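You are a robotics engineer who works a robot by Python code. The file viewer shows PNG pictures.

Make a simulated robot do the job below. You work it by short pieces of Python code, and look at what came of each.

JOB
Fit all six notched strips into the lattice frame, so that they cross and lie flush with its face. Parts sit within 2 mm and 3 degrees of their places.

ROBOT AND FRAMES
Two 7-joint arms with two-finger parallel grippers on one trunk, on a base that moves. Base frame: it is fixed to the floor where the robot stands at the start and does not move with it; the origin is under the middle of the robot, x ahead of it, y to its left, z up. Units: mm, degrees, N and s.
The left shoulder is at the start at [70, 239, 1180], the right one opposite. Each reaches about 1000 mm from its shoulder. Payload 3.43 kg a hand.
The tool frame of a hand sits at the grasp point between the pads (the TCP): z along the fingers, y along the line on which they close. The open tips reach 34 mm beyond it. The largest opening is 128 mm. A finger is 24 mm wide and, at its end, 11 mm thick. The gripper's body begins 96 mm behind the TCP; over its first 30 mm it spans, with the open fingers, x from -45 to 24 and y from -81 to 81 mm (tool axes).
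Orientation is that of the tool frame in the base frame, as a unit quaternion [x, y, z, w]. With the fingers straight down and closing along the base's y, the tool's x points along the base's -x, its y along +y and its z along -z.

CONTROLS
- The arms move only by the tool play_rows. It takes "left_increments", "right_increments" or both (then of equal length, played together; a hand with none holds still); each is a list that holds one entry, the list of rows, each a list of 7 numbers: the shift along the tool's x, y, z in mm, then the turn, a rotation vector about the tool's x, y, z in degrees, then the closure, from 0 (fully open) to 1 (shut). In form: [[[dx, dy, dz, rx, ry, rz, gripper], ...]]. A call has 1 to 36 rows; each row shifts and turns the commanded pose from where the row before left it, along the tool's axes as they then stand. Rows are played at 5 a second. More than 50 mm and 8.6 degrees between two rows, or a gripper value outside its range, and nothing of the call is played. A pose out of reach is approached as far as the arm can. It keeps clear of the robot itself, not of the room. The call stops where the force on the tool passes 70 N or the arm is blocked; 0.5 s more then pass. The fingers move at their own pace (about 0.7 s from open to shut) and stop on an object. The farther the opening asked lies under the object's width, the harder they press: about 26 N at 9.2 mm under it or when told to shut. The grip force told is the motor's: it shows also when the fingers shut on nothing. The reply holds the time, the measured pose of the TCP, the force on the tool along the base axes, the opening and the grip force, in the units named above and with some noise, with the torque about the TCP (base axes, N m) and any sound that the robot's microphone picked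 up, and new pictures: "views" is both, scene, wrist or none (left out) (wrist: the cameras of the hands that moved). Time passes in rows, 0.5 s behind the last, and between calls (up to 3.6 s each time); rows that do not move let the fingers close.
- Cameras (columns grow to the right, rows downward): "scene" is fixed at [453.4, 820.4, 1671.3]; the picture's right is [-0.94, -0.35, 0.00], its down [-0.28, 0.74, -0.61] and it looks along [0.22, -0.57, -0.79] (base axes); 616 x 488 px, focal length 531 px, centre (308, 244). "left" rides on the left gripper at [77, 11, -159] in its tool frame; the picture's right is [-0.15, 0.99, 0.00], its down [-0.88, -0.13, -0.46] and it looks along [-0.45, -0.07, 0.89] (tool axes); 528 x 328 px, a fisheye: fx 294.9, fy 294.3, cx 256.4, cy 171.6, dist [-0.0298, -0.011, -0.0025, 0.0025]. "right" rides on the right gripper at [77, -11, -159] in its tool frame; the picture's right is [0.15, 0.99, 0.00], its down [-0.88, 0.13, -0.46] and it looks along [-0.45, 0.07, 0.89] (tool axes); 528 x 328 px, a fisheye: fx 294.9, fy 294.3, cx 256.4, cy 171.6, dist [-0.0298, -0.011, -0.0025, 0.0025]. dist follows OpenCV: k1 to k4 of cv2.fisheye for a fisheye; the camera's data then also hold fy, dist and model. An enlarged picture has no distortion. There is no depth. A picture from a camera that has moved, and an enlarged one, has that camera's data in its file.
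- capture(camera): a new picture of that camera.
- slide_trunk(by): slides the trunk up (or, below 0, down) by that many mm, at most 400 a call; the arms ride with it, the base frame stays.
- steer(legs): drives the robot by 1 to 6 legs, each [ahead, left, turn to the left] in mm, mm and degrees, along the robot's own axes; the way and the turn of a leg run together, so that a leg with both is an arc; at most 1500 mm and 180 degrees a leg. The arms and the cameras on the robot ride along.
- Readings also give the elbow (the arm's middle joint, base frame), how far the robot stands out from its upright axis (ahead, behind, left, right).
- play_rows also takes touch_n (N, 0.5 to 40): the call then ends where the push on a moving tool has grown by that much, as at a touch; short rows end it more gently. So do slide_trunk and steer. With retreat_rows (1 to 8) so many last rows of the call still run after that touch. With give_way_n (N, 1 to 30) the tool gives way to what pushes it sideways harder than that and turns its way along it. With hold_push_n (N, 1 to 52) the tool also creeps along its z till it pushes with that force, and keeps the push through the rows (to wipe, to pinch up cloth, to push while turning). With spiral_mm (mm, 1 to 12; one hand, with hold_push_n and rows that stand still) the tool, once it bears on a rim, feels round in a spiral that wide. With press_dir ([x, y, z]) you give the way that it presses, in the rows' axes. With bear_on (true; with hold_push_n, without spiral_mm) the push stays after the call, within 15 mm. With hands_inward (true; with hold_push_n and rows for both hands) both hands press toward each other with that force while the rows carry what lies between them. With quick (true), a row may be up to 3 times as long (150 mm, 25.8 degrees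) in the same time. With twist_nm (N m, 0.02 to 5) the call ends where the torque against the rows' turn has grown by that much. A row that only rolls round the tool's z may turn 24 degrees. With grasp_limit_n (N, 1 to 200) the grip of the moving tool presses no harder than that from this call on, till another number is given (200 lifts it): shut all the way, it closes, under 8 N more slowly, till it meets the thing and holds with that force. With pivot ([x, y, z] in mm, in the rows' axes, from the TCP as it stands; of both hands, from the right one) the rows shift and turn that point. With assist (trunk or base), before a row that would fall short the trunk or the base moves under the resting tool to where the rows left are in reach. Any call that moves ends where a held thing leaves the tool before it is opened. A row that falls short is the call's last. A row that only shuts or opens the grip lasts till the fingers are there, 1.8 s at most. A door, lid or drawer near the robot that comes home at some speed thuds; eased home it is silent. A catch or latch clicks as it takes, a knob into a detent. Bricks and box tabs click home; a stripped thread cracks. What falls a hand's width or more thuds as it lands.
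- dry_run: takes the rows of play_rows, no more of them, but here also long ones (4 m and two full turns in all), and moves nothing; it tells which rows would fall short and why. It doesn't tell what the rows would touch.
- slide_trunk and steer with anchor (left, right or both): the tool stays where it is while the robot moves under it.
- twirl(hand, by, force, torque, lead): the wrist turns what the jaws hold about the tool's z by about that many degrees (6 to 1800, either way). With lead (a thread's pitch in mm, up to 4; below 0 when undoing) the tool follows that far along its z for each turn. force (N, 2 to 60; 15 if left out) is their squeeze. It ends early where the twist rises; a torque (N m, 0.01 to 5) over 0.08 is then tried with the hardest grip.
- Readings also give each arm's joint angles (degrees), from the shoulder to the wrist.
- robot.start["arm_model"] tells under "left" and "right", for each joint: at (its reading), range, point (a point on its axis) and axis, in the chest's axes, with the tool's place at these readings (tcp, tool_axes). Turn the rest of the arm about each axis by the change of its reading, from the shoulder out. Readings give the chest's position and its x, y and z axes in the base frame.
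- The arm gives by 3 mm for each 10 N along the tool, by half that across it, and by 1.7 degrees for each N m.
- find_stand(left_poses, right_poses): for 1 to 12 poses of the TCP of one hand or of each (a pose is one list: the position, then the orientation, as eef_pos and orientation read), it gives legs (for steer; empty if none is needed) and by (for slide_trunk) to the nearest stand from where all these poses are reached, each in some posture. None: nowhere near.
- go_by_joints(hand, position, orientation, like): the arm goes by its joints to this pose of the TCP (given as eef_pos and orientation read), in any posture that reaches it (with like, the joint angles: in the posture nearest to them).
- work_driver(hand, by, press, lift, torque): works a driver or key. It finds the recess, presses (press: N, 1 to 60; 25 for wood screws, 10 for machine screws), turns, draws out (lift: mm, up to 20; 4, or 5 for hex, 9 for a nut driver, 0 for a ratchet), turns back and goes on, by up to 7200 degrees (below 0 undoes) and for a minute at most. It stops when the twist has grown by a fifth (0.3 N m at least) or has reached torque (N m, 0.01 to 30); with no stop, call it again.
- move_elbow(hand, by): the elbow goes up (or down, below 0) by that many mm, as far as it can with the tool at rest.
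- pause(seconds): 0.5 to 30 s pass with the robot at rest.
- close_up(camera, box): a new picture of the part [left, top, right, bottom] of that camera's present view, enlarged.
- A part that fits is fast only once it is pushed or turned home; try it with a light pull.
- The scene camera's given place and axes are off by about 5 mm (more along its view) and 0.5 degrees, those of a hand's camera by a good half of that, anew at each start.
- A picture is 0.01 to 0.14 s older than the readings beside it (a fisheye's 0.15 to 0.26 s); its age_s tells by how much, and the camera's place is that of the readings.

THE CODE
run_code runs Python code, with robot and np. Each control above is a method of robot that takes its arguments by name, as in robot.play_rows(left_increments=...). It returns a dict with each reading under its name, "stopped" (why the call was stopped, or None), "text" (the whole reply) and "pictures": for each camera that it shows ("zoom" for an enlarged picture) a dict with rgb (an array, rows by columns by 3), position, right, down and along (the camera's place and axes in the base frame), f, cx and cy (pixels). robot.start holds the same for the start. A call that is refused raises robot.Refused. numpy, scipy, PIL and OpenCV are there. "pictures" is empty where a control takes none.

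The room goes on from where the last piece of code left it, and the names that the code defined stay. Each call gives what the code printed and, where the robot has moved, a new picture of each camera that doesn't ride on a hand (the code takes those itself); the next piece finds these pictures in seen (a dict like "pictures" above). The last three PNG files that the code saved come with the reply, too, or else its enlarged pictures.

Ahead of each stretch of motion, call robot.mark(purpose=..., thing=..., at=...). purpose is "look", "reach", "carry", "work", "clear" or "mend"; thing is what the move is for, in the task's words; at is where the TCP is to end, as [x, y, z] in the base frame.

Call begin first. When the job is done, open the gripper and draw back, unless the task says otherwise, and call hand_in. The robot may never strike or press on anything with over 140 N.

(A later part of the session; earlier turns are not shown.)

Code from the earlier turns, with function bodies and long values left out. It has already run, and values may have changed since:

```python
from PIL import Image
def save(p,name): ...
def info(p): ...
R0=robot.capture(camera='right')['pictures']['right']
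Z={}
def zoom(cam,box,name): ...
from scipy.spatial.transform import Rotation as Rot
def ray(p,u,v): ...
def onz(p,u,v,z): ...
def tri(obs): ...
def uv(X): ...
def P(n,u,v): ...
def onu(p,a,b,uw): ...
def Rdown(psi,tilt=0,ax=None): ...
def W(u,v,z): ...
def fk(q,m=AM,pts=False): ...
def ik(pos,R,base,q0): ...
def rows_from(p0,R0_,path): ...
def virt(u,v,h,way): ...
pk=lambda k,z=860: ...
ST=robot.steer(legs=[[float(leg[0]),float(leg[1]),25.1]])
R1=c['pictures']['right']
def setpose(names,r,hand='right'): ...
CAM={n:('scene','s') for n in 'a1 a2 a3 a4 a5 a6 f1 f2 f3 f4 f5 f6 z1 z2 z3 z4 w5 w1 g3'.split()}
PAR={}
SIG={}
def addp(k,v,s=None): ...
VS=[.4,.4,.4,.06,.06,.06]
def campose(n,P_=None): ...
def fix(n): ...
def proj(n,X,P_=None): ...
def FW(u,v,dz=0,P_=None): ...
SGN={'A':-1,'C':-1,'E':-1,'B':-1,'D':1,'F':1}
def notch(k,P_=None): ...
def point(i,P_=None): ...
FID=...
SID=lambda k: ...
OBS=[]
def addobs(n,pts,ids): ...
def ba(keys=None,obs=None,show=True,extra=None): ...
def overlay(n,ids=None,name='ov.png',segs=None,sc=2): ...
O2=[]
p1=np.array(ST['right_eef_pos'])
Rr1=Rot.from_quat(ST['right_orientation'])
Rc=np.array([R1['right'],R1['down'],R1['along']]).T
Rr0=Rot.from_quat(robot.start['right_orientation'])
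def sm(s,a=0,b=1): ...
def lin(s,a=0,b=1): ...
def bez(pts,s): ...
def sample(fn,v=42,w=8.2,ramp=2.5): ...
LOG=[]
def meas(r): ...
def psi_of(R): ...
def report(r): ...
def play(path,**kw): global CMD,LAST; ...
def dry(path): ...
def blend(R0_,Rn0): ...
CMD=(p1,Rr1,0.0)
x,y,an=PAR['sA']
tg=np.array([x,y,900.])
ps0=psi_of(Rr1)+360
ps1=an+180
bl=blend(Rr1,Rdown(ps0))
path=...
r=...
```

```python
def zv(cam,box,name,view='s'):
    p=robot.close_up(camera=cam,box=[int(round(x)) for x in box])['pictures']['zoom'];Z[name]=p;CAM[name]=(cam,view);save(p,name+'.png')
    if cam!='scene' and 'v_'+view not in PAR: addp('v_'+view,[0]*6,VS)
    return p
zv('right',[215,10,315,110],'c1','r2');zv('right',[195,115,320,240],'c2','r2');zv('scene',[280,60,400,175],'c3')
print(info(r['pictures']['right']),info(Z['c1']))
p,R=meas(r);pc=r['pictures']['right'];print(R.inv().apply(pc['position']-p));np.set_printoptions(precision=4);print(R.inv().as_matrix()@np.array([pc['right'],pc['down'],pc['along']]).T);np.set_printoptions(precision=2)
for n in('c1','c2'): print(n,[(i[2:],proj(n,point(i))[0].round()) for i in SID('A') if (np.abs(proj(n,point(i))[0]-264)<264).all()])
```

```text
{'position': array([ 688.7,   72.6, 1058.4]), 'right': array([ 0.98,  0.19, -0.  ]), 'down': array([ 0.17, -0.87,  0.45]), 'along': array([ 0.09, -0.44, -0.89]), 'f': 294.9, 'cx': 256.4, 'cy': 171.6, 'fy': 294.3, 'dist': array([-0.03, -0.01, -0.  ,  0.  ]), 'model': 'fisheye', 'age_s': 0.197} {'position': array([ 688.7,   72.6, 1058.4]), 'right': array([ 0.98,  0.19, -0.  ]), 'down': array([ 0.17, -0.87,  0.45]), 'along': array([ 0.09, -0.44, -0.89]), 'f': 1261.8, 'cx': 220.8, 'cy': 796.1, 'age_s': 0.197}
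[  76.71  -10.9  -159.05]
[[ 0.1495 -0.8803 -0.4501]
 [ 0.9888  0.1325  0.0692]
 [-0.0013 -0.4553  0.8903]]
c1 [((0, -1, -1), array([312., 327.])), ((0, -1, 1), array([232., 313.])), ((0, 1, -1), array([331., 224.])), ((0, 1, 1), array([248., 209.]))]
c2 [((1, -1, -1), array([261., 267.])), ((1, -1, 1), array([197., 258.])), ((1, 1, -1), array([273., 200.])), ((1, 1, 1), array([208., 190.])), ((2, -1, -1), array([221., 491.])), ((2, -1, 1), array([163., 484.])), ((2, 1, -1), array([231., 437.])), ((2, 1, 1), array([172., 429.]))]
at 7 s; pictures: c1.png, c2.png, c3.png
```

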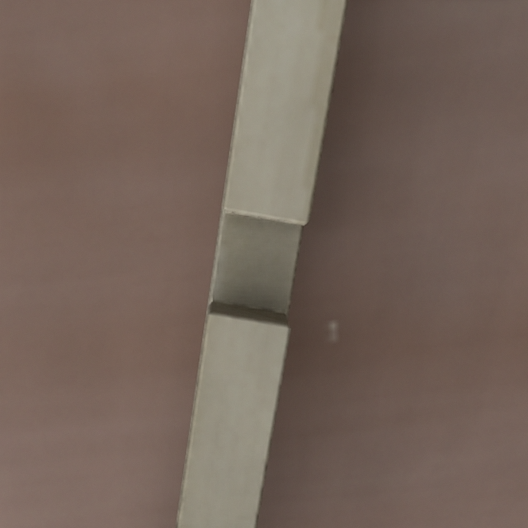

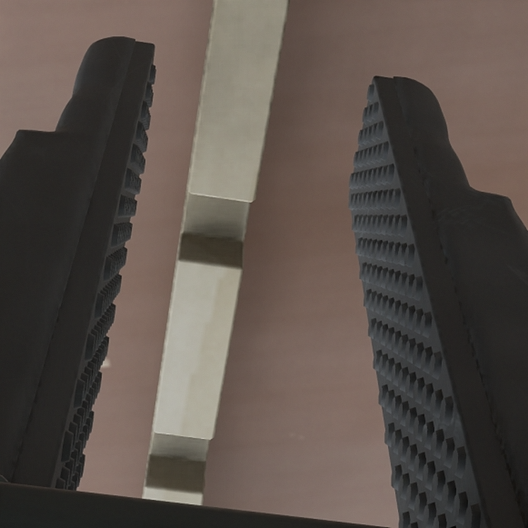

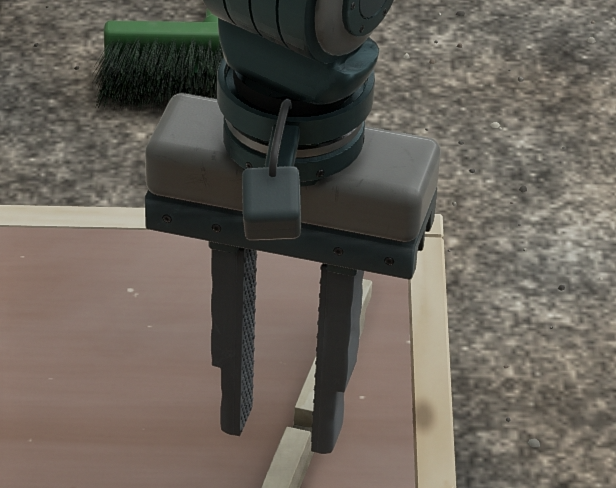

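```python
MP=np.array([76.65,-10.85,-159.1]);MR=Rot.from_matrix([[0.1485,-0.8806,-0.4500],[0.9889,0.1315,0.0689],[-0.0015,-0.4551,0.8904]]).as_matrix()
VIEW={'r1':Z['b1'],'r2':Z['c1'],'r0':Z['r1']}
def toolpose(v,P_=None):
    P_=P_ or PAR;p=VIEW[v];R=np.array([p['right'],p['down'],p['along']]).T;d=P_['v_'+v]
    o=p['position']+R@d[:3];R=R@Rot.from_rotvec(np.radians(d[3:])).as_matrix()@MR.T
    return o-R@MP,R
_point0=point
addp('pad',[11.7,0.7,34],[.3,.3,.3])
def point(i,P_=None):
    P_=P_ or PAR
    if i[0]=='h':
        _,v,sx,sy,w=i;o,R=toolpose(v,P_);a,b,c=P_['pad'];return o+R@np.array([sx*a,sy*(w/2+b),c])
    return _point0(i,P_)
def ob(n,i,u,v): OBS.append((n,i,np.array([u,v],float)))
ob('t1',('h','r1',1,-1,127.9),299,139);ob('t1',('h','r1',-1,-1,127.9),298,318);ob('t2',('h','r1',1,1,127.9),213,128);ob('t2',('h','r1',-1,1,127.9),160,292)
ob('c2',('h','r2',1,-1,36.2),155,43);ob('c2',('h','r2',1,1,36.2),374,76)
ob('c3',('h','r2',1,1,36.2),241,435);ob('c3',('h','r2',1,-1,36.2),311,451)
for i,q in [((0,-1,-1),(289,325)),((0,-1,1),(208,312)),((0,1,-1),(308,223)),((0,1,1),(224,209))]: ob('c1',('s','A')+i,*q)
for i,q in [((1,-1,-1),(243,268)),((1,-1,1),(177,260)),((1,1,-1),(255,202)),((1,1,1),(188,193)),((2,-1,-1),(203,492)),((2,-1,1),(145,486)),((2,1,-1),(213,439)),((2,1,1),(153,432))]: ob('c2',('s','A')+i,*q)
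for v in('r1','l1'): SIG['v_'+v]=(np.zeros(6),np.array([2.5,2.5,2,.2,.2,.2]))
ba()
o,R=toolpose('r2')
def ontoolx(n,u,v,x,view):
    o,R=toolpose(view);c,d=ray(fix(n),u,v);c=R.T@(c-o);d=R.T@d;return c+d*(x-c[0])/d[0]
print();print('body',[ontoolx('c3',*q,x,'r2') for q,x in [((146,226),24),((412,279),24),((147,190),22),((146,148),22),((420,205),22),((439,145),-20)]])
print('finger',[ontoolx('c3',*q,12,'r2') for q in [(221,431),(221,367),(211,365),(209,242),(335,451),(334,392),(345,391),(356,271)]])
```

```text
scene [-3.45 -0.73 -3.6   0.05  0.07  0.76] +- [1.71 1.35 2.34 0.06 0.08 0.09]
right [-0.64  0.67 -3.93 -0.18  0.12 -0.01] +- [0.38 0.5  0.63 0.12 0.09 0.07]
left [ 0.44 -1.23  0.57  0.03  0.04  0.3 ] +- [1.43 1.37 1.64 0.15 0.15 0.16]
v_l0 [ 0.06 -0.04 -0.    0.01  0.01  0.01] +- [0.4  0.39 0.4  0.06 0.06 0.06]
v_l1 [-1.99  0.11  0.16 -0.05 -0.07  0.11] +- [1.66 1.61 1.57 0.14 0.15 0.16]
v_r0 [ 0.05 -0.33  0.1   0.07 -0.   -0.04] +- [0.37 0.42 0.39 0.06 0.05 0.06]
v_r1 [-1.47 -0.83 -1.24 -0.26  0.08  0.07] +- [1.22 1.15 0.59 0.14 0.13 0.08]
frame [678.21 421.37 848.23  17.66] +- [0.81 0.94 0.91 0.09]
fd [104.23 144.57  12.48  15.49] +- [0.28 0.35 0.1  0.11]
us [-60.12 -11.9   50.1 ] +- [0.2  0.16 0.19]
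vs [-60.15  35.08  95.12] +- [0.18 0.13 0.24]
zt [818.64] +- [1.04]
sd [ 13.51  23.54 155.88 115.8   15.61] +- [0.09 0.61 0.35 0.32 0.12]
sA [699.87  -1.85  92.31] +- [0.47 0.44 0.1 ]
sB [905.62 -39.51 106.64] +- [0.76 0.75 0.13]
sC [868.02 402.06 107.11] +- [0.99 0.97 0.11]
sD [1008.96   46.56  107.73] +- [0.98 0.9  0.13]
sE [954.95  74.51 109.07] +- [0.88 0.79 0.12]
sF [930.24  21.3  107.02] +- [0.83 0.79 0.14]
v_r2 [ 0.23  0.13 -0.17 -0.03  0.03 -0.  ] +- [0.4  0.37 0.39 0.06 0.06 0.05]
pad [11.69  0.85 34.02] +- [0.1  0.15 0.3 ]
a1 0.6/1.4; a2 0.2/0.5; a3 0.8/1.5; a4 0.7/1.1; a5 0.7/1.5; a6 0.7/1.2; b1 1.0/1.8; b2 0.9/1.6; b3 0.8/1.7; b4 1.0/2.4; b5 0.4/0.8; c1 0.8/1.1; c2 0.9/1.8; c3 1.0/1.3; f1 1.0/2.5; f2 0.8/1.9; f3 0.3/0.4; f4 0.6/1.5; f5 1.5/2.4; f6 0.9/2.2; l1 0.7/1.0; r1 0.8/1.4; r2 0.6/1.3; t1 1.0/1.5; t2 1.5/2.2; 
body [array([ 24.  ,  63.35, -98.85]), array([ 24.  , -65.1 , -97.73]), array([  22.  ,   63.15, -118.02]), array([  22.  ,   63.19, -141.28]), array([  22.  ,  -65.19, -137.9 ]), array([ -20.  ,  -63.85, -140.11])]
finger [array([12.  , 28.98, 33.16]), array([ 12.  ,  29.36, -10.2 ]), array([ 12.  ,  34.59, -10.18]), array([ 12.  ,  35.97, -86.61]), array([ 12.  , -31.73,  30.55]), array([ 12.  , -29.26,  -8.86]), array([ 12.  , -34.79, -10.97]), array([ 12.  , -36.11, -86.18])]
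at 7 s; pictures: none, as the robot has not moved
```

```python
def now():
    p=robot.capture(camera='right')['pictures']['right'];R=np.array([p['right'],p['down'],p['along']]).T@MR.T;R=Rot.from_matrix(R)
    return p['position']-R.apply(MP),R
def rebase():
    global CMD
    p,R=now();CMD=(p,R,CMD[2]);return p,R
def slerp(Ra,Rb,s): return Rot.from_rotvec((Rb*Ra.inv()).as_rotvec()*s)*Ra
p,R=rebase();print(p)
x,y,an=PAR['sA'];tg=np.array([x,y,858.6]);Rg=Rdown(an+180)
path=sample(lambda s:(np.r_[p[:2]+(tg-p)[:2]*sm(s,0,.6),p[2]+(tg[2]-p[2])*s],slerp(R,Rg,sm(s,0,.6)),0.72),v=16,ramp=2)
robot.mark(purpose='reach',thing='first long notched strip',at=[float(v) for v in tg])
r=play(path+[(tg,Rg,1.0),(tg,Rg,1.0)],views='wrist');print(now()[0])
VIEW['r3']=zv('right',[215,0,315,100],'d1','r3');zv('right',[195,115,320,240],'d2','r3');zv('scene',[280,150,383,231],'d3')
```

```text
[702.6   -3.06 899.06]
t 8.7 stop None p [699.6  -2.1 858.4] psi 272.27 | err [-0.27 -0.25 -0.2 ] [ 0.41 -0.07 -0.04] | F [-0.4, 0.0, 0.0] T [0.04, -0.01, 0.01] w 13.3 26.4 q [106.1, 79.8, -123.3, 126.8, -98.5, 74.0, -19.2] elb [575.3, -306.0, 1190.6] ch [133.1, 212.6, 1180.0] [('left_mean force', [0.35, 0.3, -0.18]), ('right_mean force', [-0.11, 0.24, 0.16]), ("right joints allow a turn about the tool's z of", [190.0, -150.0])]
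[699.23  -2.07 858.83]
at 9 s; pictures: scene, d1.png, d2.png, d3.png
```

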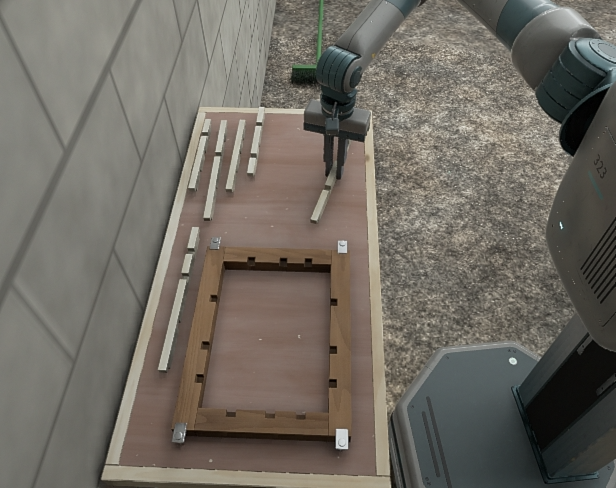

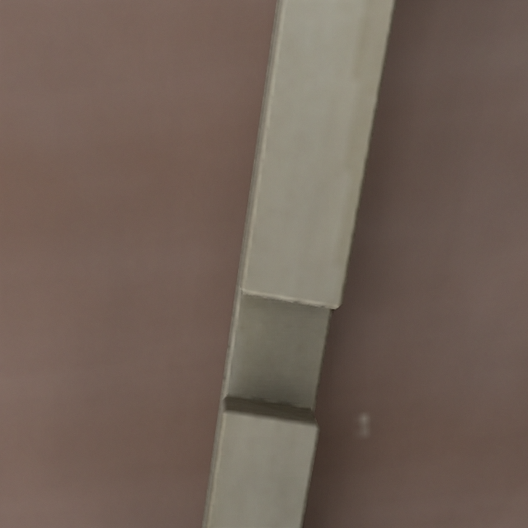

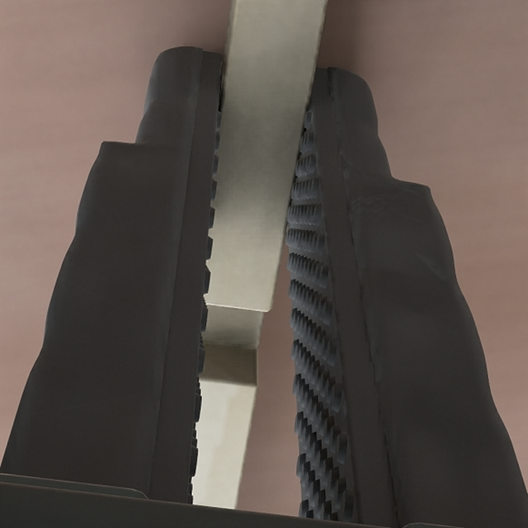

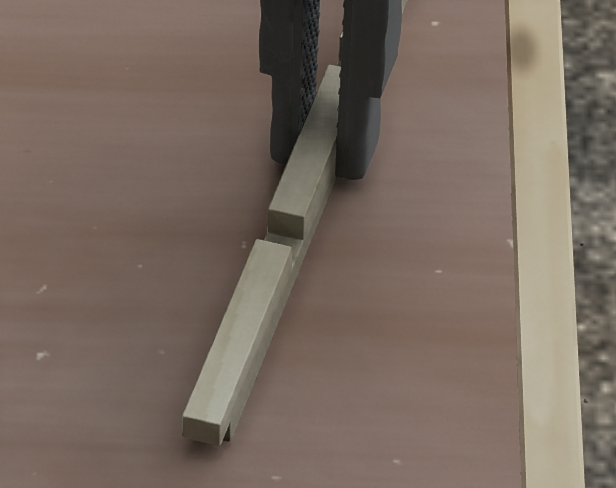

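```python
for i,q in [((0,-1,-1),(318,424)),((0,-1,1),(223,410)),((0,1,-1),(341,307)),((0,1,1),(242,290))]: ob('d1',('s','A')+i,*q)
for i,q in [((1,-1,-1),(257,385)),((1,1,-1),(272,311))]: ob('d2',('s','A')+i,*q)
ba(show=False);print({k:PAR[k] for k in('right','frame','zt','sd','sA','v_r2','v_r3')})
o,Rt=toolpose('r3');Rt=Rot.from_matrix(Rt)
def strip_pose(k):
    x,y,an=PAR['s'+k];return np.array([x,y,PAR['zt'][0]+PAR['sd'][1]]),Rot.from_euler('z',an,degrees=True)
sp,sR=strip_pose('A');INH=(Rt.inv().apply(sp-o),Rt.inv()*sR);print('in hand',INH[0],np.degrees((INH[1]*Rot.from_euler('x',180,degrees=True)).as_rotvec()))
SLOT={'A':1,'C':2,'E':0,'B':0,'D':2,'F':1}
def goal(k,dz=0):
    a=PAR['frame'][3]
    if k in 'ACE': return FW(PAR['us'][SLOT[k]],0,dz),Rot.from_euler('z',a-90,degrees=True)
    return FW(0,PAR['vs'][SLOT[k]],dz),Rot.from_euler('z',a+(0 if SGN[k]>0 else 180),degrees=True)
def tool_for(k,dz):
    g,gR=goal(k,dz);R=gR*INH[1].inv();return g-R.apply(INH[0]),R
def fuv(X):
    x,y,z,a=PAR['frame'];return Rot.from_euler('z',-a,degrees=True).apply(np.array(X)-[x,y,z])
p,R=rebase();tg,Rg=tool_for('A',29);ps0=psi_of(R);ps1=psi_of(Rg);b0=blend(R,Rdown(ps0));b1=blend(Rg,Rdown(ps1));print(tg,ps0,ps1)
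path=sample(lambda s:(bez([p,p+[0,0,70],p+[0,0,90],tg+[0,0,60],tg+[0,0,40],tg],s),b0(s)*b1(1-s)*Rdown(ps0+(ps1-ps0)*sm(s,.08,.92)),1.0))
print(np.array([np.r_[fuv(q[0]),psi_of(q[1])] for q in path]).round())
if dry(path):
    robot.mark(purpose='carry',thing='first long notched strip',at=[float(v) for v in tool_for('A',0)[0]])
    r=play(path,views='wrist');save(r['pictures']['right'],'R.png')
```

```text
{'right': array([-0.62,  0.71, -3.94, -0.16,  0.11, -0.01]), 'frame': array([678.08, 421.24, 848.26,  17.65]), 'zt': array([818.67]), 'sd': array([ 13.52,  23.55, 155.84, 115.78,  15.6 ]), 'sA': array([699.64,  -1.9 ,  92.29]), 'v_r2': array([ 0.06,  0.15, -0.15, -0.03,  0.01,  0.  ]), 'v_r3': array([ 0.19, -0.02, -0.02, -0.  ,  0.02, -0.01])}
in hand [ 0.01  0.14 16.61] [ 0.11 -0.29 -0.15]
[666.88 417.78 893.88] 272.1244742347988 107.49506343232694
[[-108. -410.   22.  272.]
 [-106. -402.   48.  270.]
 [-102. -385.   64.  262.]
 [ -98. -367.   72.  254.]
 [ -94. -348.   77.  246.]
 [ -89. -329.   81.  238.]
 [ -85. -310.   84.  230.]
 [ -80. -289.   87.  222.]
 [ -75. -269.   89.  214.]
 [ -70. -248.   90.  206.]
 [ -65. -227.   91.  198.]
 [ -60. -207.   92.  190.]
 [ -55. -186.   92.  182.]
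 [ -51. -165.   92.  174.]
 [ -46. -144.   92.  166.]
 [ -41. -124.   91.  158.]
 [ -36. -104.   90.  150.]
 [ -31.  -84.   89.  142.]
 [ -27.  -64.   86.  134.]
 [ -23.  -46.   83.  126.]
 [ -18.  -28.   79.  118.]
 [ -14.  -10.   71.  110.]
 [ -12.   -0.   54.  107.]
 [ -12.    0.   46.  107.]]
24 every row is in reach
t 15.0 stop None p [667.7 416.9 891.9] psi 107.57 | err [ 0.82 -0.88 -1.98] [-0.01 -0.07  0.07] | F [-0.2, 0.5, -0.1] T [-0.01, 0.0, 0.0] w 13.3 25.9 q [113.5, 11.8, -131.3, 102.1, -70.4, 52.3, 173.1] elb [682.7, 144.2, 1331.5] ch [133.9, 214.7, 1179.1] [("right joints allow a turn about the tool's z of", [10.0, -350.0])]
at 15 s; pictures: scene, R.png
```

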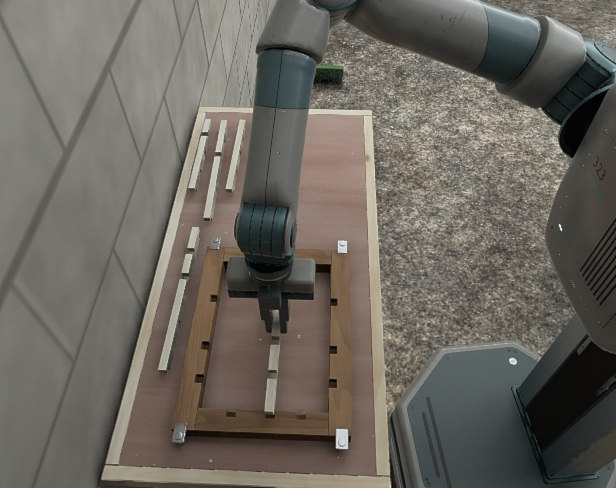

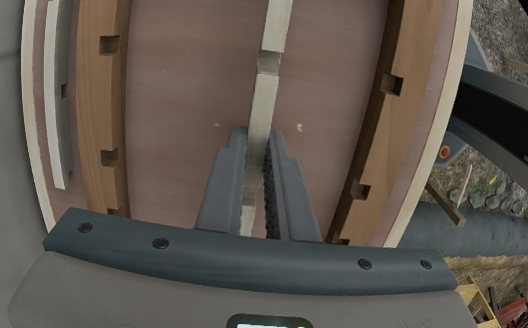

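```python
def sheet(names,fn,cols=2):
    ims=[Z[n]['rgb'] for n in names];h=max(i.shape[0] for i in ims);w=max(i.shape[1] for i in ims);rows=-(-len(ims)//cols)
    A=np.zeros((rows*h,cols*w,3),np.uint8)
    for j,i in enumerate(ims): A[j//cols*h:j//cols*h+i.shape[0],j%cols*w:j%cols*w+i.shape[1]]=i
    Image.fromarray(A).save(fn)
def pred(n,ids):
    h,w=Z[n]['rgb'].shape[:2];pr=proj(n,np.array([point(i) for i in ids]))
    print(n,[(i[-4:] if i[0][0]=='p' else i[-3:],tuple(int(round(x)) for x in q)) for i,q in zip(ids,pr) if 0<q[0]<w and 0<q[1]<h])
VIEW['r4']=zv('right',[75,10,145,80],'e1','r4');zv('right',[75,122,145,192],'e2','r4');zv('right',[357,50,427,120],'e3','r4')
for n in('e1','e2','e3'): pred(n,FID)
```

```text
e1 [((1, 0, -1, 0), (335, 267)), ((1, 0, -1, 1), (249, 253)), ((1, 0, 1, 0), (346, 380)), ((1, 0, 1, 1), (263, 366))]
e2 [((1, 1, -1, 0), (325, 246)), ((1, 1, -1, 1), (234, 234)), ((1, 1, 1, 0), (335, 343)), ((1, 1, 1, 1), (246, 332))]
e3 [((-1, 0, -1, 0), (225, 236)), ((-1, 0, -1, 1), (313, 251)), ((-1, 0, 1, 0), (183, 353)), ((-1, 0, 1, 1), (268, 366))]
at 15 s; pictures: e1.png, e2.png, e3.png
```

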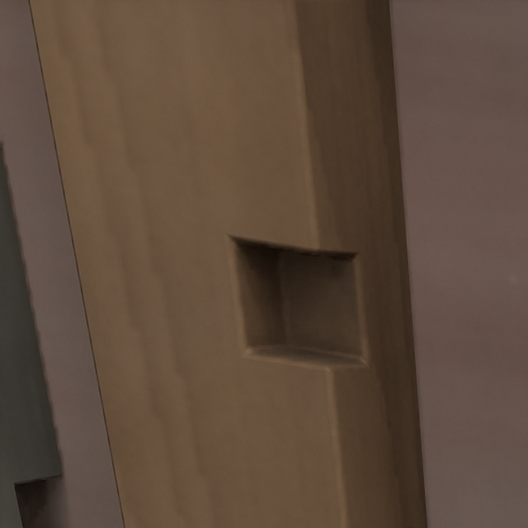

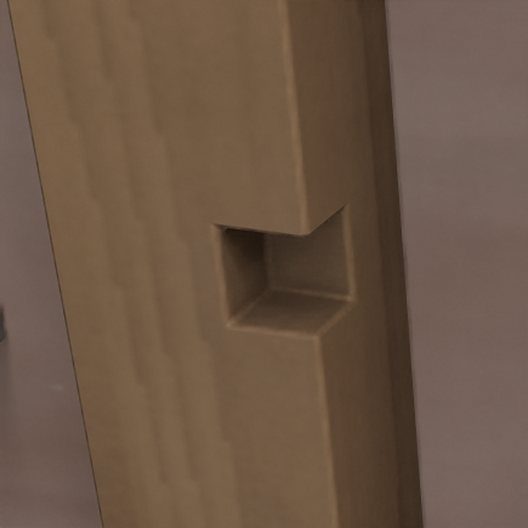

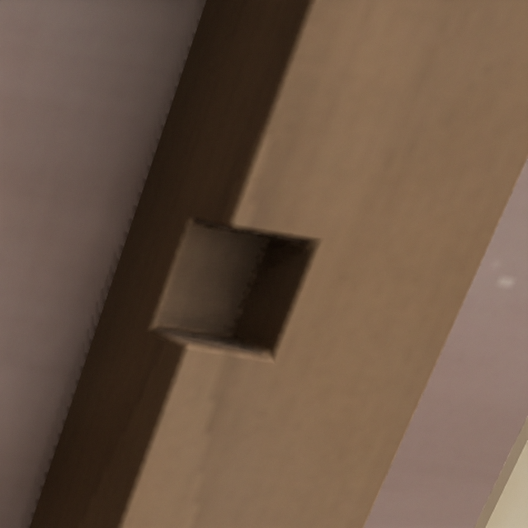

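```python
zv('right',[325,157,395,227],'e4','r4');zv('right',[215,0,315,100],'e5','r4');zv('right',[195,115,320,240],'e6','r4');pred('e4',FID)
```

```text
e4 [((-1, 1, -1, 0), (236, 207)), ((-1, 1, -1, 1), (330, 219)), ((-1, 1, 1, 0), (200, 307)), ((-1, 1, 1, 1), (291, 319))]
at 15 s; pictures: e4.png, e5.png, e6.png
```

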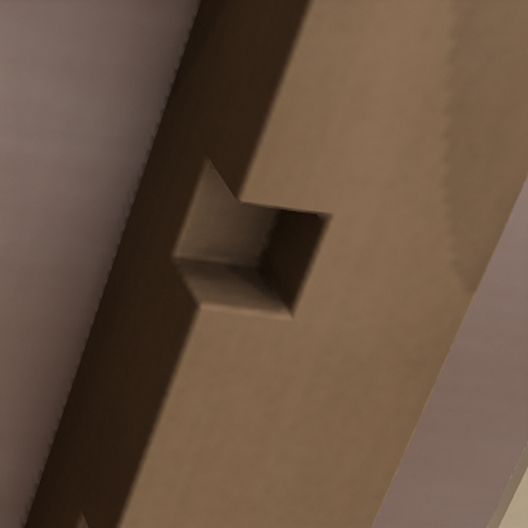

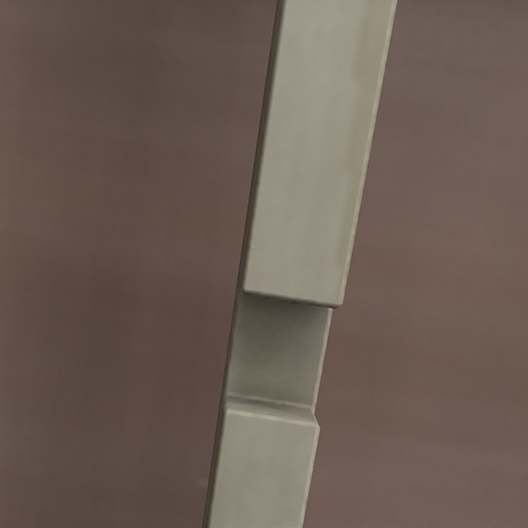

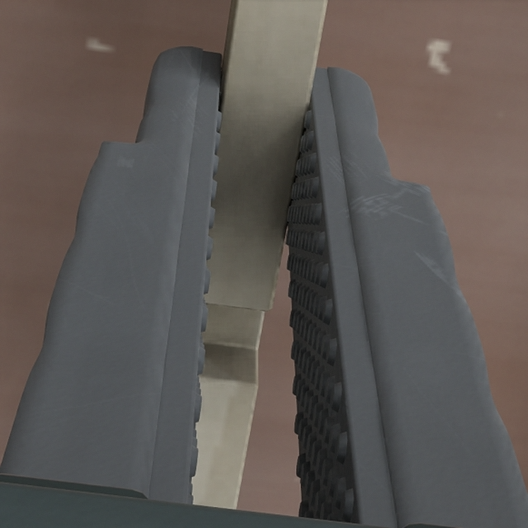

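```python
zv('scene',[220,352,323,433],'e7');zv('scene',[222,290,325,371],'e8');zv('left',[0,120,120,230],'e9','l4')
```

```text
at 15 s; pictures: e7.png, e8.png, e9.png
```

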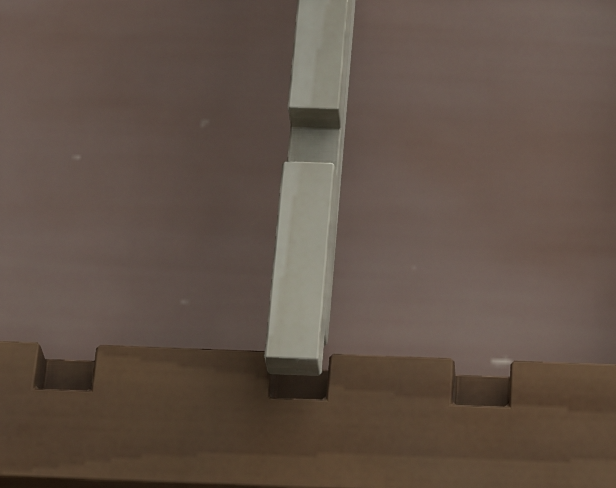

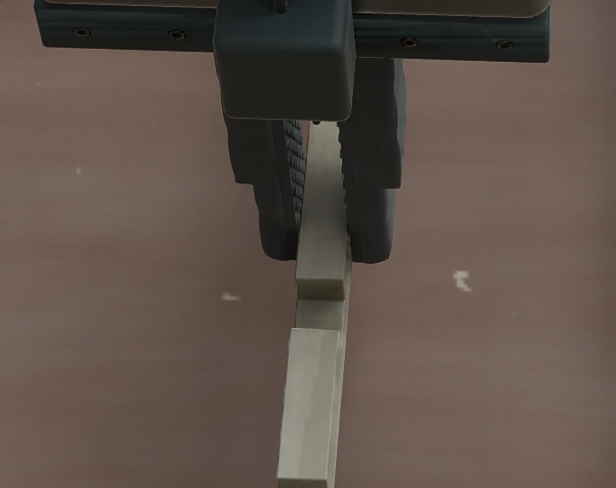

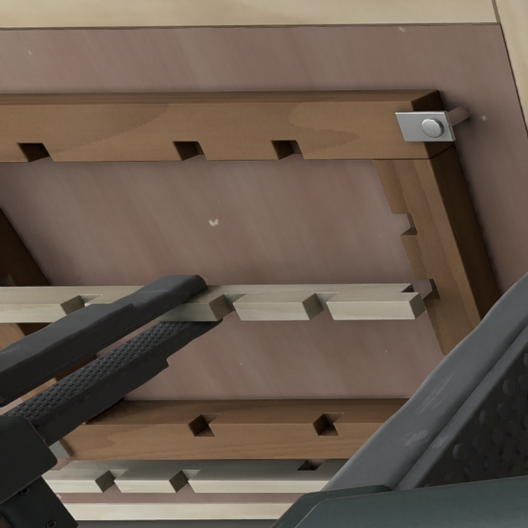

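```python
_point1=point
def goalP(k,P_):
    a=P_['frame'][3]
    if k in 'ACE': return (P_['us'][SLOT[k]],0),a-90
    return (0,P_['vs'][SLOT[k]]),a+(0 if SGN[k]>0 else 180)
def held_pose(key,k,P_=None):
    P_=P_ or PAR;d=P_[key];(u,v),an=goalP(k,P_);a=P_['frame'][3];Rf=Rot.from_euler('z',a,degrees=True)
    return FW(u+d[0],v+d[1],d[2],P_),Rf*Rot.from_rotvec(np.radians(d[3:]))*Rot.from_euler('z',an-a,degrees=True)
_hc={}
def point(i,P_=None):
    P_=P_ or PAR
    if i[0]=='m':
        _,key,k,j,sg,sd=i;w,h,Ll,Ls,nw=P_['sd'];s=sg*(Ll if k in 'ACE' else Ls) if j<0 else notch(k,P_)[j]+sg*nw/2
        ck=(key,P_[key].tobytes(),P_['frame'].tobytes(),P_['us'].tobytes(),P_['vs'].tobytes())
        if _hc.get('k')!=ck: o,R=held_pose(key,k,P_);_hc.update(k=ck,v=(o,R.as_matrix()))
        o,R=_hc['v'];return o+R@np.array([s,sd*w/2,0])
    return _point1(i,P_)
MID=lambda key,k:[('m',key)+i[1:] for i in SID(k)]
def pocket(n,t,sd,j,pts):
    for (sg,bk),q in zip([(-1,0),(-1,1),(1,0),(1,1)],pts):
        if q: ob(n,(t,sd,j,sg,bk),*q)
pocket('e1','pv',1,0,[(319,249),(228,235),(331,368),(244,354)]);pocket('e2','pv',1,1,[(306,235),(214,223),(317,336),(226,326)])
pocket('e3','pv',-1,0,[(230,224),(321,239),(186,346),(273,360)]);pocket('e4','pv',-1,1,[(240,201),(334,214),(200,306),(293,318)])
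addp('mA',[0,0,27,0,0,0],[9,9,9,.4,.4,1])
ids=MID('mA','A')
addobs('e7',[(289,107),(339,109),(284,162),(334,164),(265,358),(319,360)],ids);addobs('e8',[(296,278),(343,279),(290,328),(338,330),(277,478),(327,480)],ids)
addobs('e7',[(34,389),(94,390),(268,398),(328,399),(451,405),(511,407)],FID)
for i,q in [((0,-1,-1),(319,426)),((0,-1,1),(223,411)),((0,1,-1),(342,306)),((0,1,1),(243,290))]: ob('e5',('m','mA','A')+i,*q)
for i,q in [((1,-1,-1),(257,385)),((1,1,-1),(272,311))]: ob('e6',('m','mA','A')+i,*q)
addobs('e9',[(17,143),(43,143),(173,141),(198,141),(271,140),(296,140),(195,436),(214,436),(319,435),(338,435)],FID)
addobs('e9',[(415,319),(332,320),(309,320),(240,320),(217,320)],ids);print([o[1] for o in OBS[-13:]])
SIG['v_l4']=(np.zeros(6),np.array([2.5,2.5,2,.2,.2,.2]));SIG['v_r4']=(np.zeros(6),np.array([1,1,1,.15,.15,.15]))
import time;t0=time.time();ba();print(time.time()-t0)
```

```text
[('pv', -1, 1, -1, 1), ('pv', -1, 1, 1, 1), ('pv', -1, 2, -1, 1), ('pv', -1, 2, 1, 1), ('pv', 1, 0, -1, 1), ('pv', 1, 0, 1, 1), ('pv', 1, 1, -1, 1), ('pv', 1, 1, 1, 1), ('m', 'mA', 'A', -1, -1, 1), ('m', 'mA', 'A', 2, -1, 1), ('m', 'mA', 'A', 2, 1, 1), ('m', 'mA', 'A', 1, -1, 1), ('m', 'mA', 'A', 1, 1, 1)]
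scene [-3.83 -1.85 -2.94  0.01  0.09  0.82] +- [1.48 1.2  1.89 0.06 0.07 0.08]
right [-0.52  0.44 -3.5  -0.23  0.09  0.01] +- [0.32 0.41 0.58 0.1  0.08 0.07]
left [ 0.31 -0.78  0.63  0.01 -0.    0.34] +- [1.25 1.19 1.45 0.13 0.12 0.14]
v_l0 [ 0.04 -0.04  0.02  0.01  0.    0.01] +- [0.39 0.39 0.4  0.06 0.06 0.06]
v_l1 [-2.76  0.13  0.12 -0.06 -0.02  0.1 ] +- [1.54 1.54 1.49 0.13 0.14 0.14]
v_r0 [ 0.11 -0.36  0.09  0.07  0.01 -0.03] +- [0.37 0.42 0.38 0.06 0.05 0.05]
v_r1 [-1.8  -1.05 -1.64 -0.28  0.04  0.09] +- [1.11 1.05 0.52 0.13 0.12 0.07]
frame [678.65 420.75 848.51  17.6 ] +- [0.6  0.68 0.8  0.08]
fd [104.19 144.41  12.54  15.72] +- [0.23 0.29 0.07 0.08]
us [-60.08 -11.91  50.  ] +- [0.17 0.14 0.16]
vs [-59.95  34.92  94.96] +- [0.16 0.12 0.2 ]
zt [818.88] +- [0.93]
sd [ 13.49  23.72 155.73 115.63  15.58] +- [0.07 0.57 0.29 0.29 0.09]
sA [699.71  -1.91  92.25] +- [0.33 0.35 0.08]
sB [905.24 -39.78 106.57] +- [0.58 0.62 0.12]
sC [868.31 401.27 107.04] +- [0.75 0.72 0.09]
sD [1008.63   46.08  107.66] +- [0.77 0.74 0.12]
sE [954.72  73.98 109.  ] +- [0.68 0.64 0.11]
sF [929.93  20.94 106.95] +- [0.64 0.66 0.13]
v_r2 [ 0.11  0.23 -0.25 -0.03  0.01  0.01] +- [0.31 0.32 0.34 0.06 0.05 0.05]
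pad [11.67  0.75 34.02] +- [0.1  0.14 0.3 ]
v_r3 [ 0.25  0.1  -0.04 -0.01  0.02 -0.  ] +- [0.32 0.31 0.33 0.06 0.06 0.06]
v_r4 [ 0.48  0.06  2.02 -0.03  0.03 -0.06] +- [0.66 0.66 0.54 0.11 0.09 0.06]
v_l4 [ 1.44  0.6  -0.59 -0.02 -0.03  0.02] +- [1.41 1.44 1.45 0.13 0.13 0.14]
mA [-0.13  0.92 28.08 -0.05 -0.11  0.04] +- [0.17 0.11 0.32 0.24 0.39 0.07]
a1 0.7/1.3; a2 0.2/0.5; a3 0.8/1.5; a4 0.8/1.1; a5 0.7/1.5; a6 0.8/1.2; b1 1.1/1.9; b2 1.1/2.1; b3 0.9/1.6; b4 0.8/1.5; b5 0.5/1.1; c1 0.8/1.3; c2 1.0/1.9; c3 0.9/1.4; d1 1.1/1.4; d2 0.9/1.0; e1 1.4/1.7; e2 1.0/1.4; e3 1.2/1.3; e4 1.5/2.3; e5 1.5/2.1; e6 2.0/2.1; e7 0.5/1.3; e8 0.7/1.1; e9 0.6/1.1; f1 1.0/2.6; f2 1.0/1.9; f3 0.4/0.7; f4 0.7/1.3; f5 1.5/2.5; f6 0.7/2.2; l1 0.8/1.1; r1 0.8/1.5; r2 0.6/1.4; t1 0.9/1.5; t2 1.3/2.1; 3.034425973892212
at 15 s; pictures: none, as the robot has not moved
```

```python
def corrected(key,k,dz,rot=(1,1,1)):
    p,R=CMD[0],CMD[1];d=PAR[key];Rf=Rot.from_euler('z',PAR['frame'][3],degrees=True)
    dR=Rot.from_rotvec(-Rf.apply(np.radians(d[3:]*np.array(rot))));o,_=held_pose(key,k);g,_=goal(k,dz)
    return g+dR.apply(p-o),dR*R
def downto(tg,Rg,g,v=8,**kw):
    p,R=CMD[0],CMD[1]
    return sample(lambda s:(np.r_[p[:2]+(tg-p)[:2]*sm(s,0,.5),p[2]+(tg[2]-p[2])*s],slerp(R,Rg,sm(s,0,.5)),g),v=v,ramp=1.5)
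rebase();print(CMD[0]);tg,Rg=corrected('mA','A',14.5,(0,0,1))
r=play(downto(tg,Rg,1.0),touch_n=5);print(now()[0])
zv('scene',[220,352,323,433],'h1');VIEW['r5']=zv('right',[70,10,140,80],'h2','r5');zv('right',[330,150,400,220],'h3','r5')
```

```text
[667.84 417.64 893.69]
t 16.2 stop None p [666.6 415.8 879. ] psi 107.57 | err [-1.65 -1.01 -1.11] [-0.27  0.03  0.07] | F [-0.1, -0.3, -1.0] T [0.01, 0.01, -0.04] w 13.3 26.0 q [113.3, 10.6, -133.6, 101.8, -70.1, 49.9, 172.9] elb [679.3, 151.6, 1325.0] ch [133.8, 214.8, 1179.4] [("right joints allow a turn about the tool's z of", [10.0, -350.0])]
[668.13 415.45 877.77]
at 16 s; pictures: scene, h1.png, h2.png, h3.png
```

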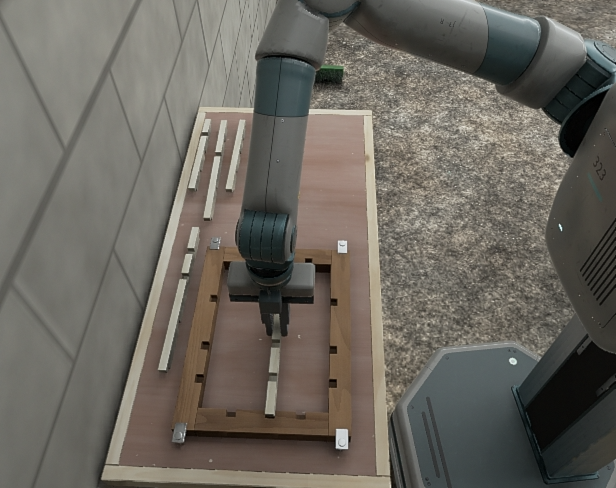

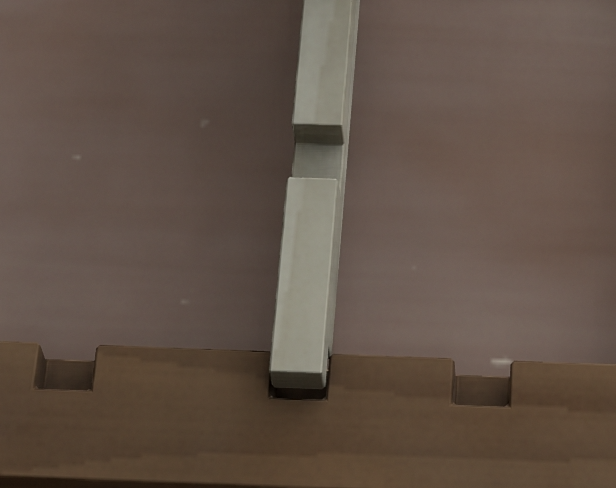

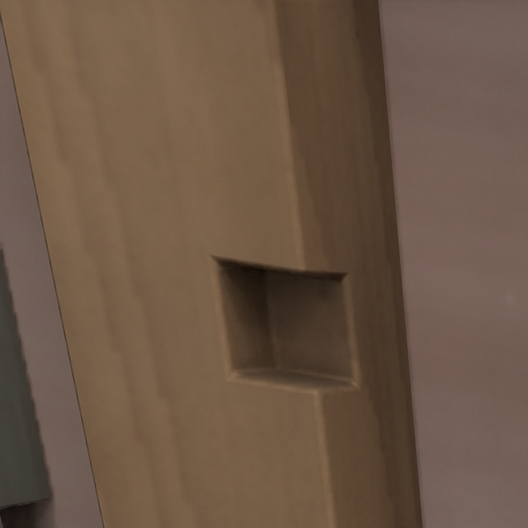

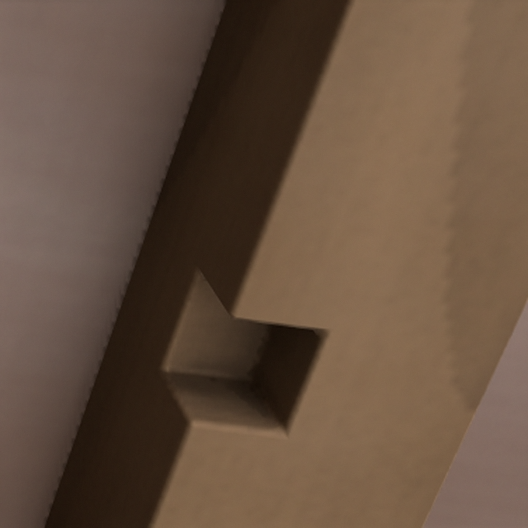

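```python
for n in 'c1 c2 d1 d2 e1 e2 e3 e4 e5 e6 h2 h3'.split(): print(n,Z[n]['position'],Z[n]['along']*100)
print([now()[0] for i in range(4)])
addp('mA2',[0,0,14,0,0,0],[9,9,9,.4,.4,1])
addobs('h1',[(293,124),(343,125),(288,177),(337,179),(270,371),(323,373)],MID('mA2','A'))
pocket('h2','pv',1,0,[(304,269),(210,254),(317,391),(227,378)]);pocket('h3','pv',-1,1,[(232,317),(331,330),(192,423),(288,436)])
for i,q in [((0,-1,-1),(319,426)),((0,-1,1),(223,411)),((0,1,-1),(342,306)),((0,1,1),(243,290))]: ob('h5',('m','mA2','A')+i,*q)
for i,q in [((1,-1,-1),(257,385)),((1,1,-1),(272,311))]: ob('h6',('m','mA2','A')+i,*q)
zv('right',[215,0,315,100],'h5','r5');zv('right',[195,115,320,240],'h6','r5');zv('scene',[220,352,323,433],'h7')
def unify(v):
    ns=[n for n in Z if n in CAM and CAM[n][1]==v];u={tuple(Z[n]['position']):Z[n] for n in ns}
    pos=np.mean([p['position'] for p in u.values()],0);R=Rot.from_matrix([np.array([p['right'],p['down'],p['along']]).T for p in u.values()]).mean().as_matrix()
    for n in ns: Z[n].update(position=pos,right=R[:,0],down=R[:,1],along=R[:,2])
for v in('r4','r5'): unify(v)
for v in('r0','l0','r2','r3','r4','r5'): SIG['v_'+v]=(np.zeros(6),np.array([.7,.7,.7,.12,.12,.12]))
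ba(show=False);print({k:PAR[k] for k in('right','frame','zt','fd','sd','mA','mA2','v_r4','v_r5')})
```

```text
c1 [ 688.7   72.6 1058.4] [  8.69 -44.4  -89.18]
c2 [ 688.7   72.6 1058.4] [  8.69 -44.4  -89.18]
d1 [ 685.3   73.3 1018.3] [  8.69 -44.25 -89.26]
d2 [ 685.3   73.3 1018.3] [  8.69 -44.25 -89.26]
e1 [ 701.   348.4 1053.1] [-19.97  40.5  -89.22]
e2 [ 701.   348.4 1053.1] [-19.97  40.5  -89.22]
e3 [ 701.   348.4 1053.1] [-19.97  40.5  -89.22]
e4 [ 701.   348.4 1053.1] [-19.97  40.5  -89.22]
e5 [ 701.   348.4 1053.1] [-19.97  40.5  -89.22]
e6 [ 701.   348.4 1053.1] [-19.97  40.5  -89.22]
h2 [ 701.4  347.  1037.5] [-20.03  40.06 -89.41]
h3 [ 701.4  347.  1037.5] [-20.03  40.06 -89.41]
[array([668.13, 415.45, 877.77]), array([668.13, 415.45, 877.77]), array([668.13, 415.45, 877.77]), array([668.13, 415.45, 877.77])]
{'right': array([-0.59,  0.09, -3.32, -0.32,  0.1 ,  0.02]), 'frame': array([679.06, 420.34, 848.26,  17.57]), 'zt': array([818.63]), 'fd': array([104.2 , 144.42,  12.58,  15.77]), 'sd': array([ 13.51,  23.94, 155.74, 115.64,  15.59]), 'mA': array([-0.12,  0.91, 28.06, -0.06, -0.11,  0.05]), 'mA2': array([-0.13, -0.9 , 14.  , -0.12, -0.01,  0.06]), 'v_r4': array([ 0.34, -0.26,  1.74,  0.04,  0.02, -0.05]), 'v_r5': array([-0.2 ,  0.67, -0.58, -0.08,  0.03, -0.08])}
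at 16 s; pictures: h5.png, h6.png, h7.png
```

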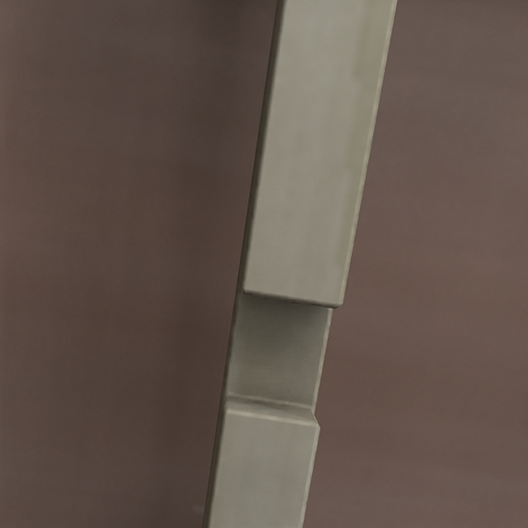

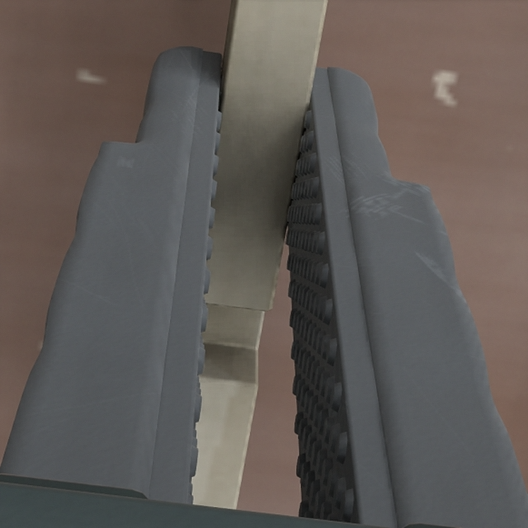

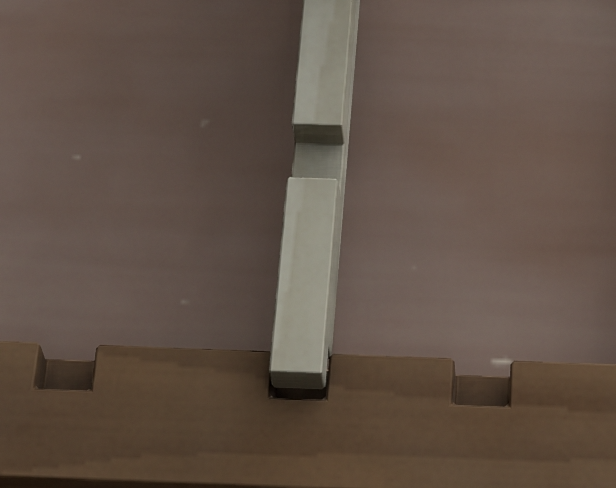

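```python
def fvec(du,dv,dz): return Rot.from_euler('z',PAR['frame'][3],degrees=True).apply([du,dv,dz])
def steps(lst,g=1.0,R=None):
    p=CMD[0];return [(p+fvec(*d),R or CMD[1],g) for d in lst]
r=play(steps([(.1,.75,-.8),(.1,.75,-2.3),(.1,.75,-4.3),(.1,.75,-7),(.1,.75,-10),(.1,.75,-12.5),(.1,.75,-14.5),(.1,.75,-16),(.1,.75,-17.5)]),touch_n=8)
zv('scene',[220,352,323,433],'i1');zv('scene',[170,230,370,440],'i2')
```

```text
t 18.8 stop stopped in row 9 (right hand): the force on the tool changed by as much as was asked; the commanded pose now lies on the row's line, as far along as the tool got p [667.3 417.1 864.5] psi 107.57 | err [-0.81 -0.46  1.89] [-0.14  0.21  0.07] | F [0.6, -0.4, 0.3] T [0.13, 0.04, 0.01] w 13.3 25.6 q [112.4, 9.6, -135.0, 101.2, -70.4, 48.1, 173.0] elb [680.4, 155.8, 1321.1] ch [133.9, 214.7, 1179.6] [("right joints allow a turn about the tool's z of", [10.0, -350.0]), ('stopped in row 9 (right hand)', "the force on the tool changed by as much as was asked; the commanded pose now lies on the row's line, as far along as the tool got")]
time_s: 18.8
left_eef_pos: [390.2, 798.3, 1085.3]
left_orientation: [-0.224, 0.975, -0.001, 0.0]
left_ft_force: [-0.6, 0.1, 1.1]
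left_wrist_torque: [0.0, -0.01, -0.01]
left_width: 128.1
left_grip_force: 0.0
left_joint angles: [-24.8, 124.0, 26.3, 115.0, 117.1, -75.2, 36.5]
left_elbow: [55.4, 827.0, 1396.3]
right_eef_pos: [667.3, 417.1, 864.5]
right_orientation: [0.807, -0.591, 0.001, 0.003]
right_ft_force: [0.6, -0.4, 0.3]
right_wrist_torque: [0.13, 0.04, 0.01]
right_width: 13.3
right_grip_force: 25.6
right_joint angles: [112.4, 9.6, -135.0, 101.2, -70.4, 48.1, 173.0]
right_elbow: [680.4, 155.8, 1321.1]
right joints allow a turn about the tool's z of: [10.0, -350.0]
trunk travel left (down, up): [-660.0, 280.0]
robot x, y, heading: [126.4, 207.7, 25.4]
stands out: [641.0, 299.0, 677.0, 360.0]
chest position: [133.9, 214.7, 1179.6]
chest axes: [[0.9006, 0.4346, -0.0038], [-0.4346, 0.9006, -0.0015], [0.0028, 0.003, 1.0]]
stopped in row 9 (right hand): the force on the tool changed by as much as was asked; the commanded pose now lies on the row's line, as far along as the tool got
at 19 s; pictures: scene, i1.png, i2.png
```

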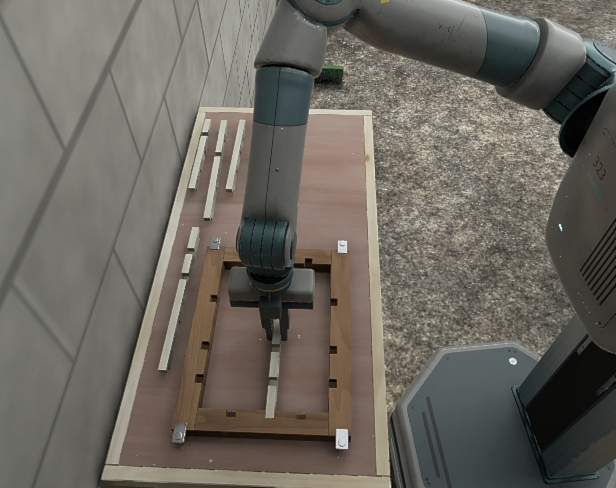

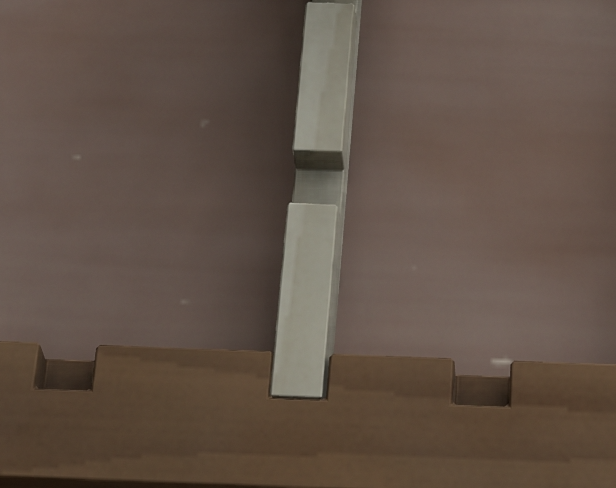

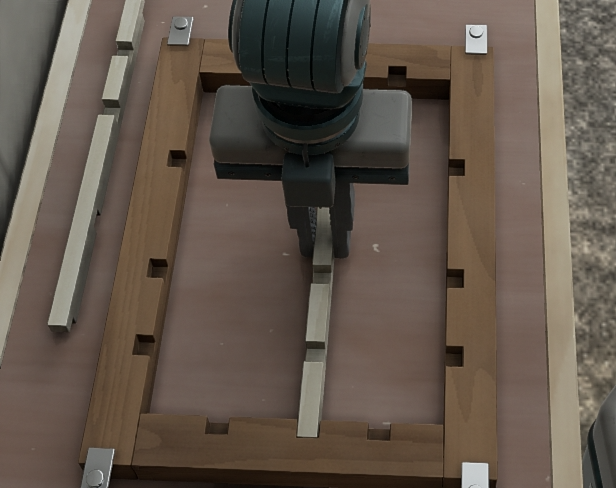

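```python
zv('left',[0,160,60,220],'i3','l5');zv('right',[215,0,315,100],'i4','r6');PAR.pop('v_l5');PAR.pop('v_r6')
```

```text
at 19 s; pictures: i3.png, i4.png
```

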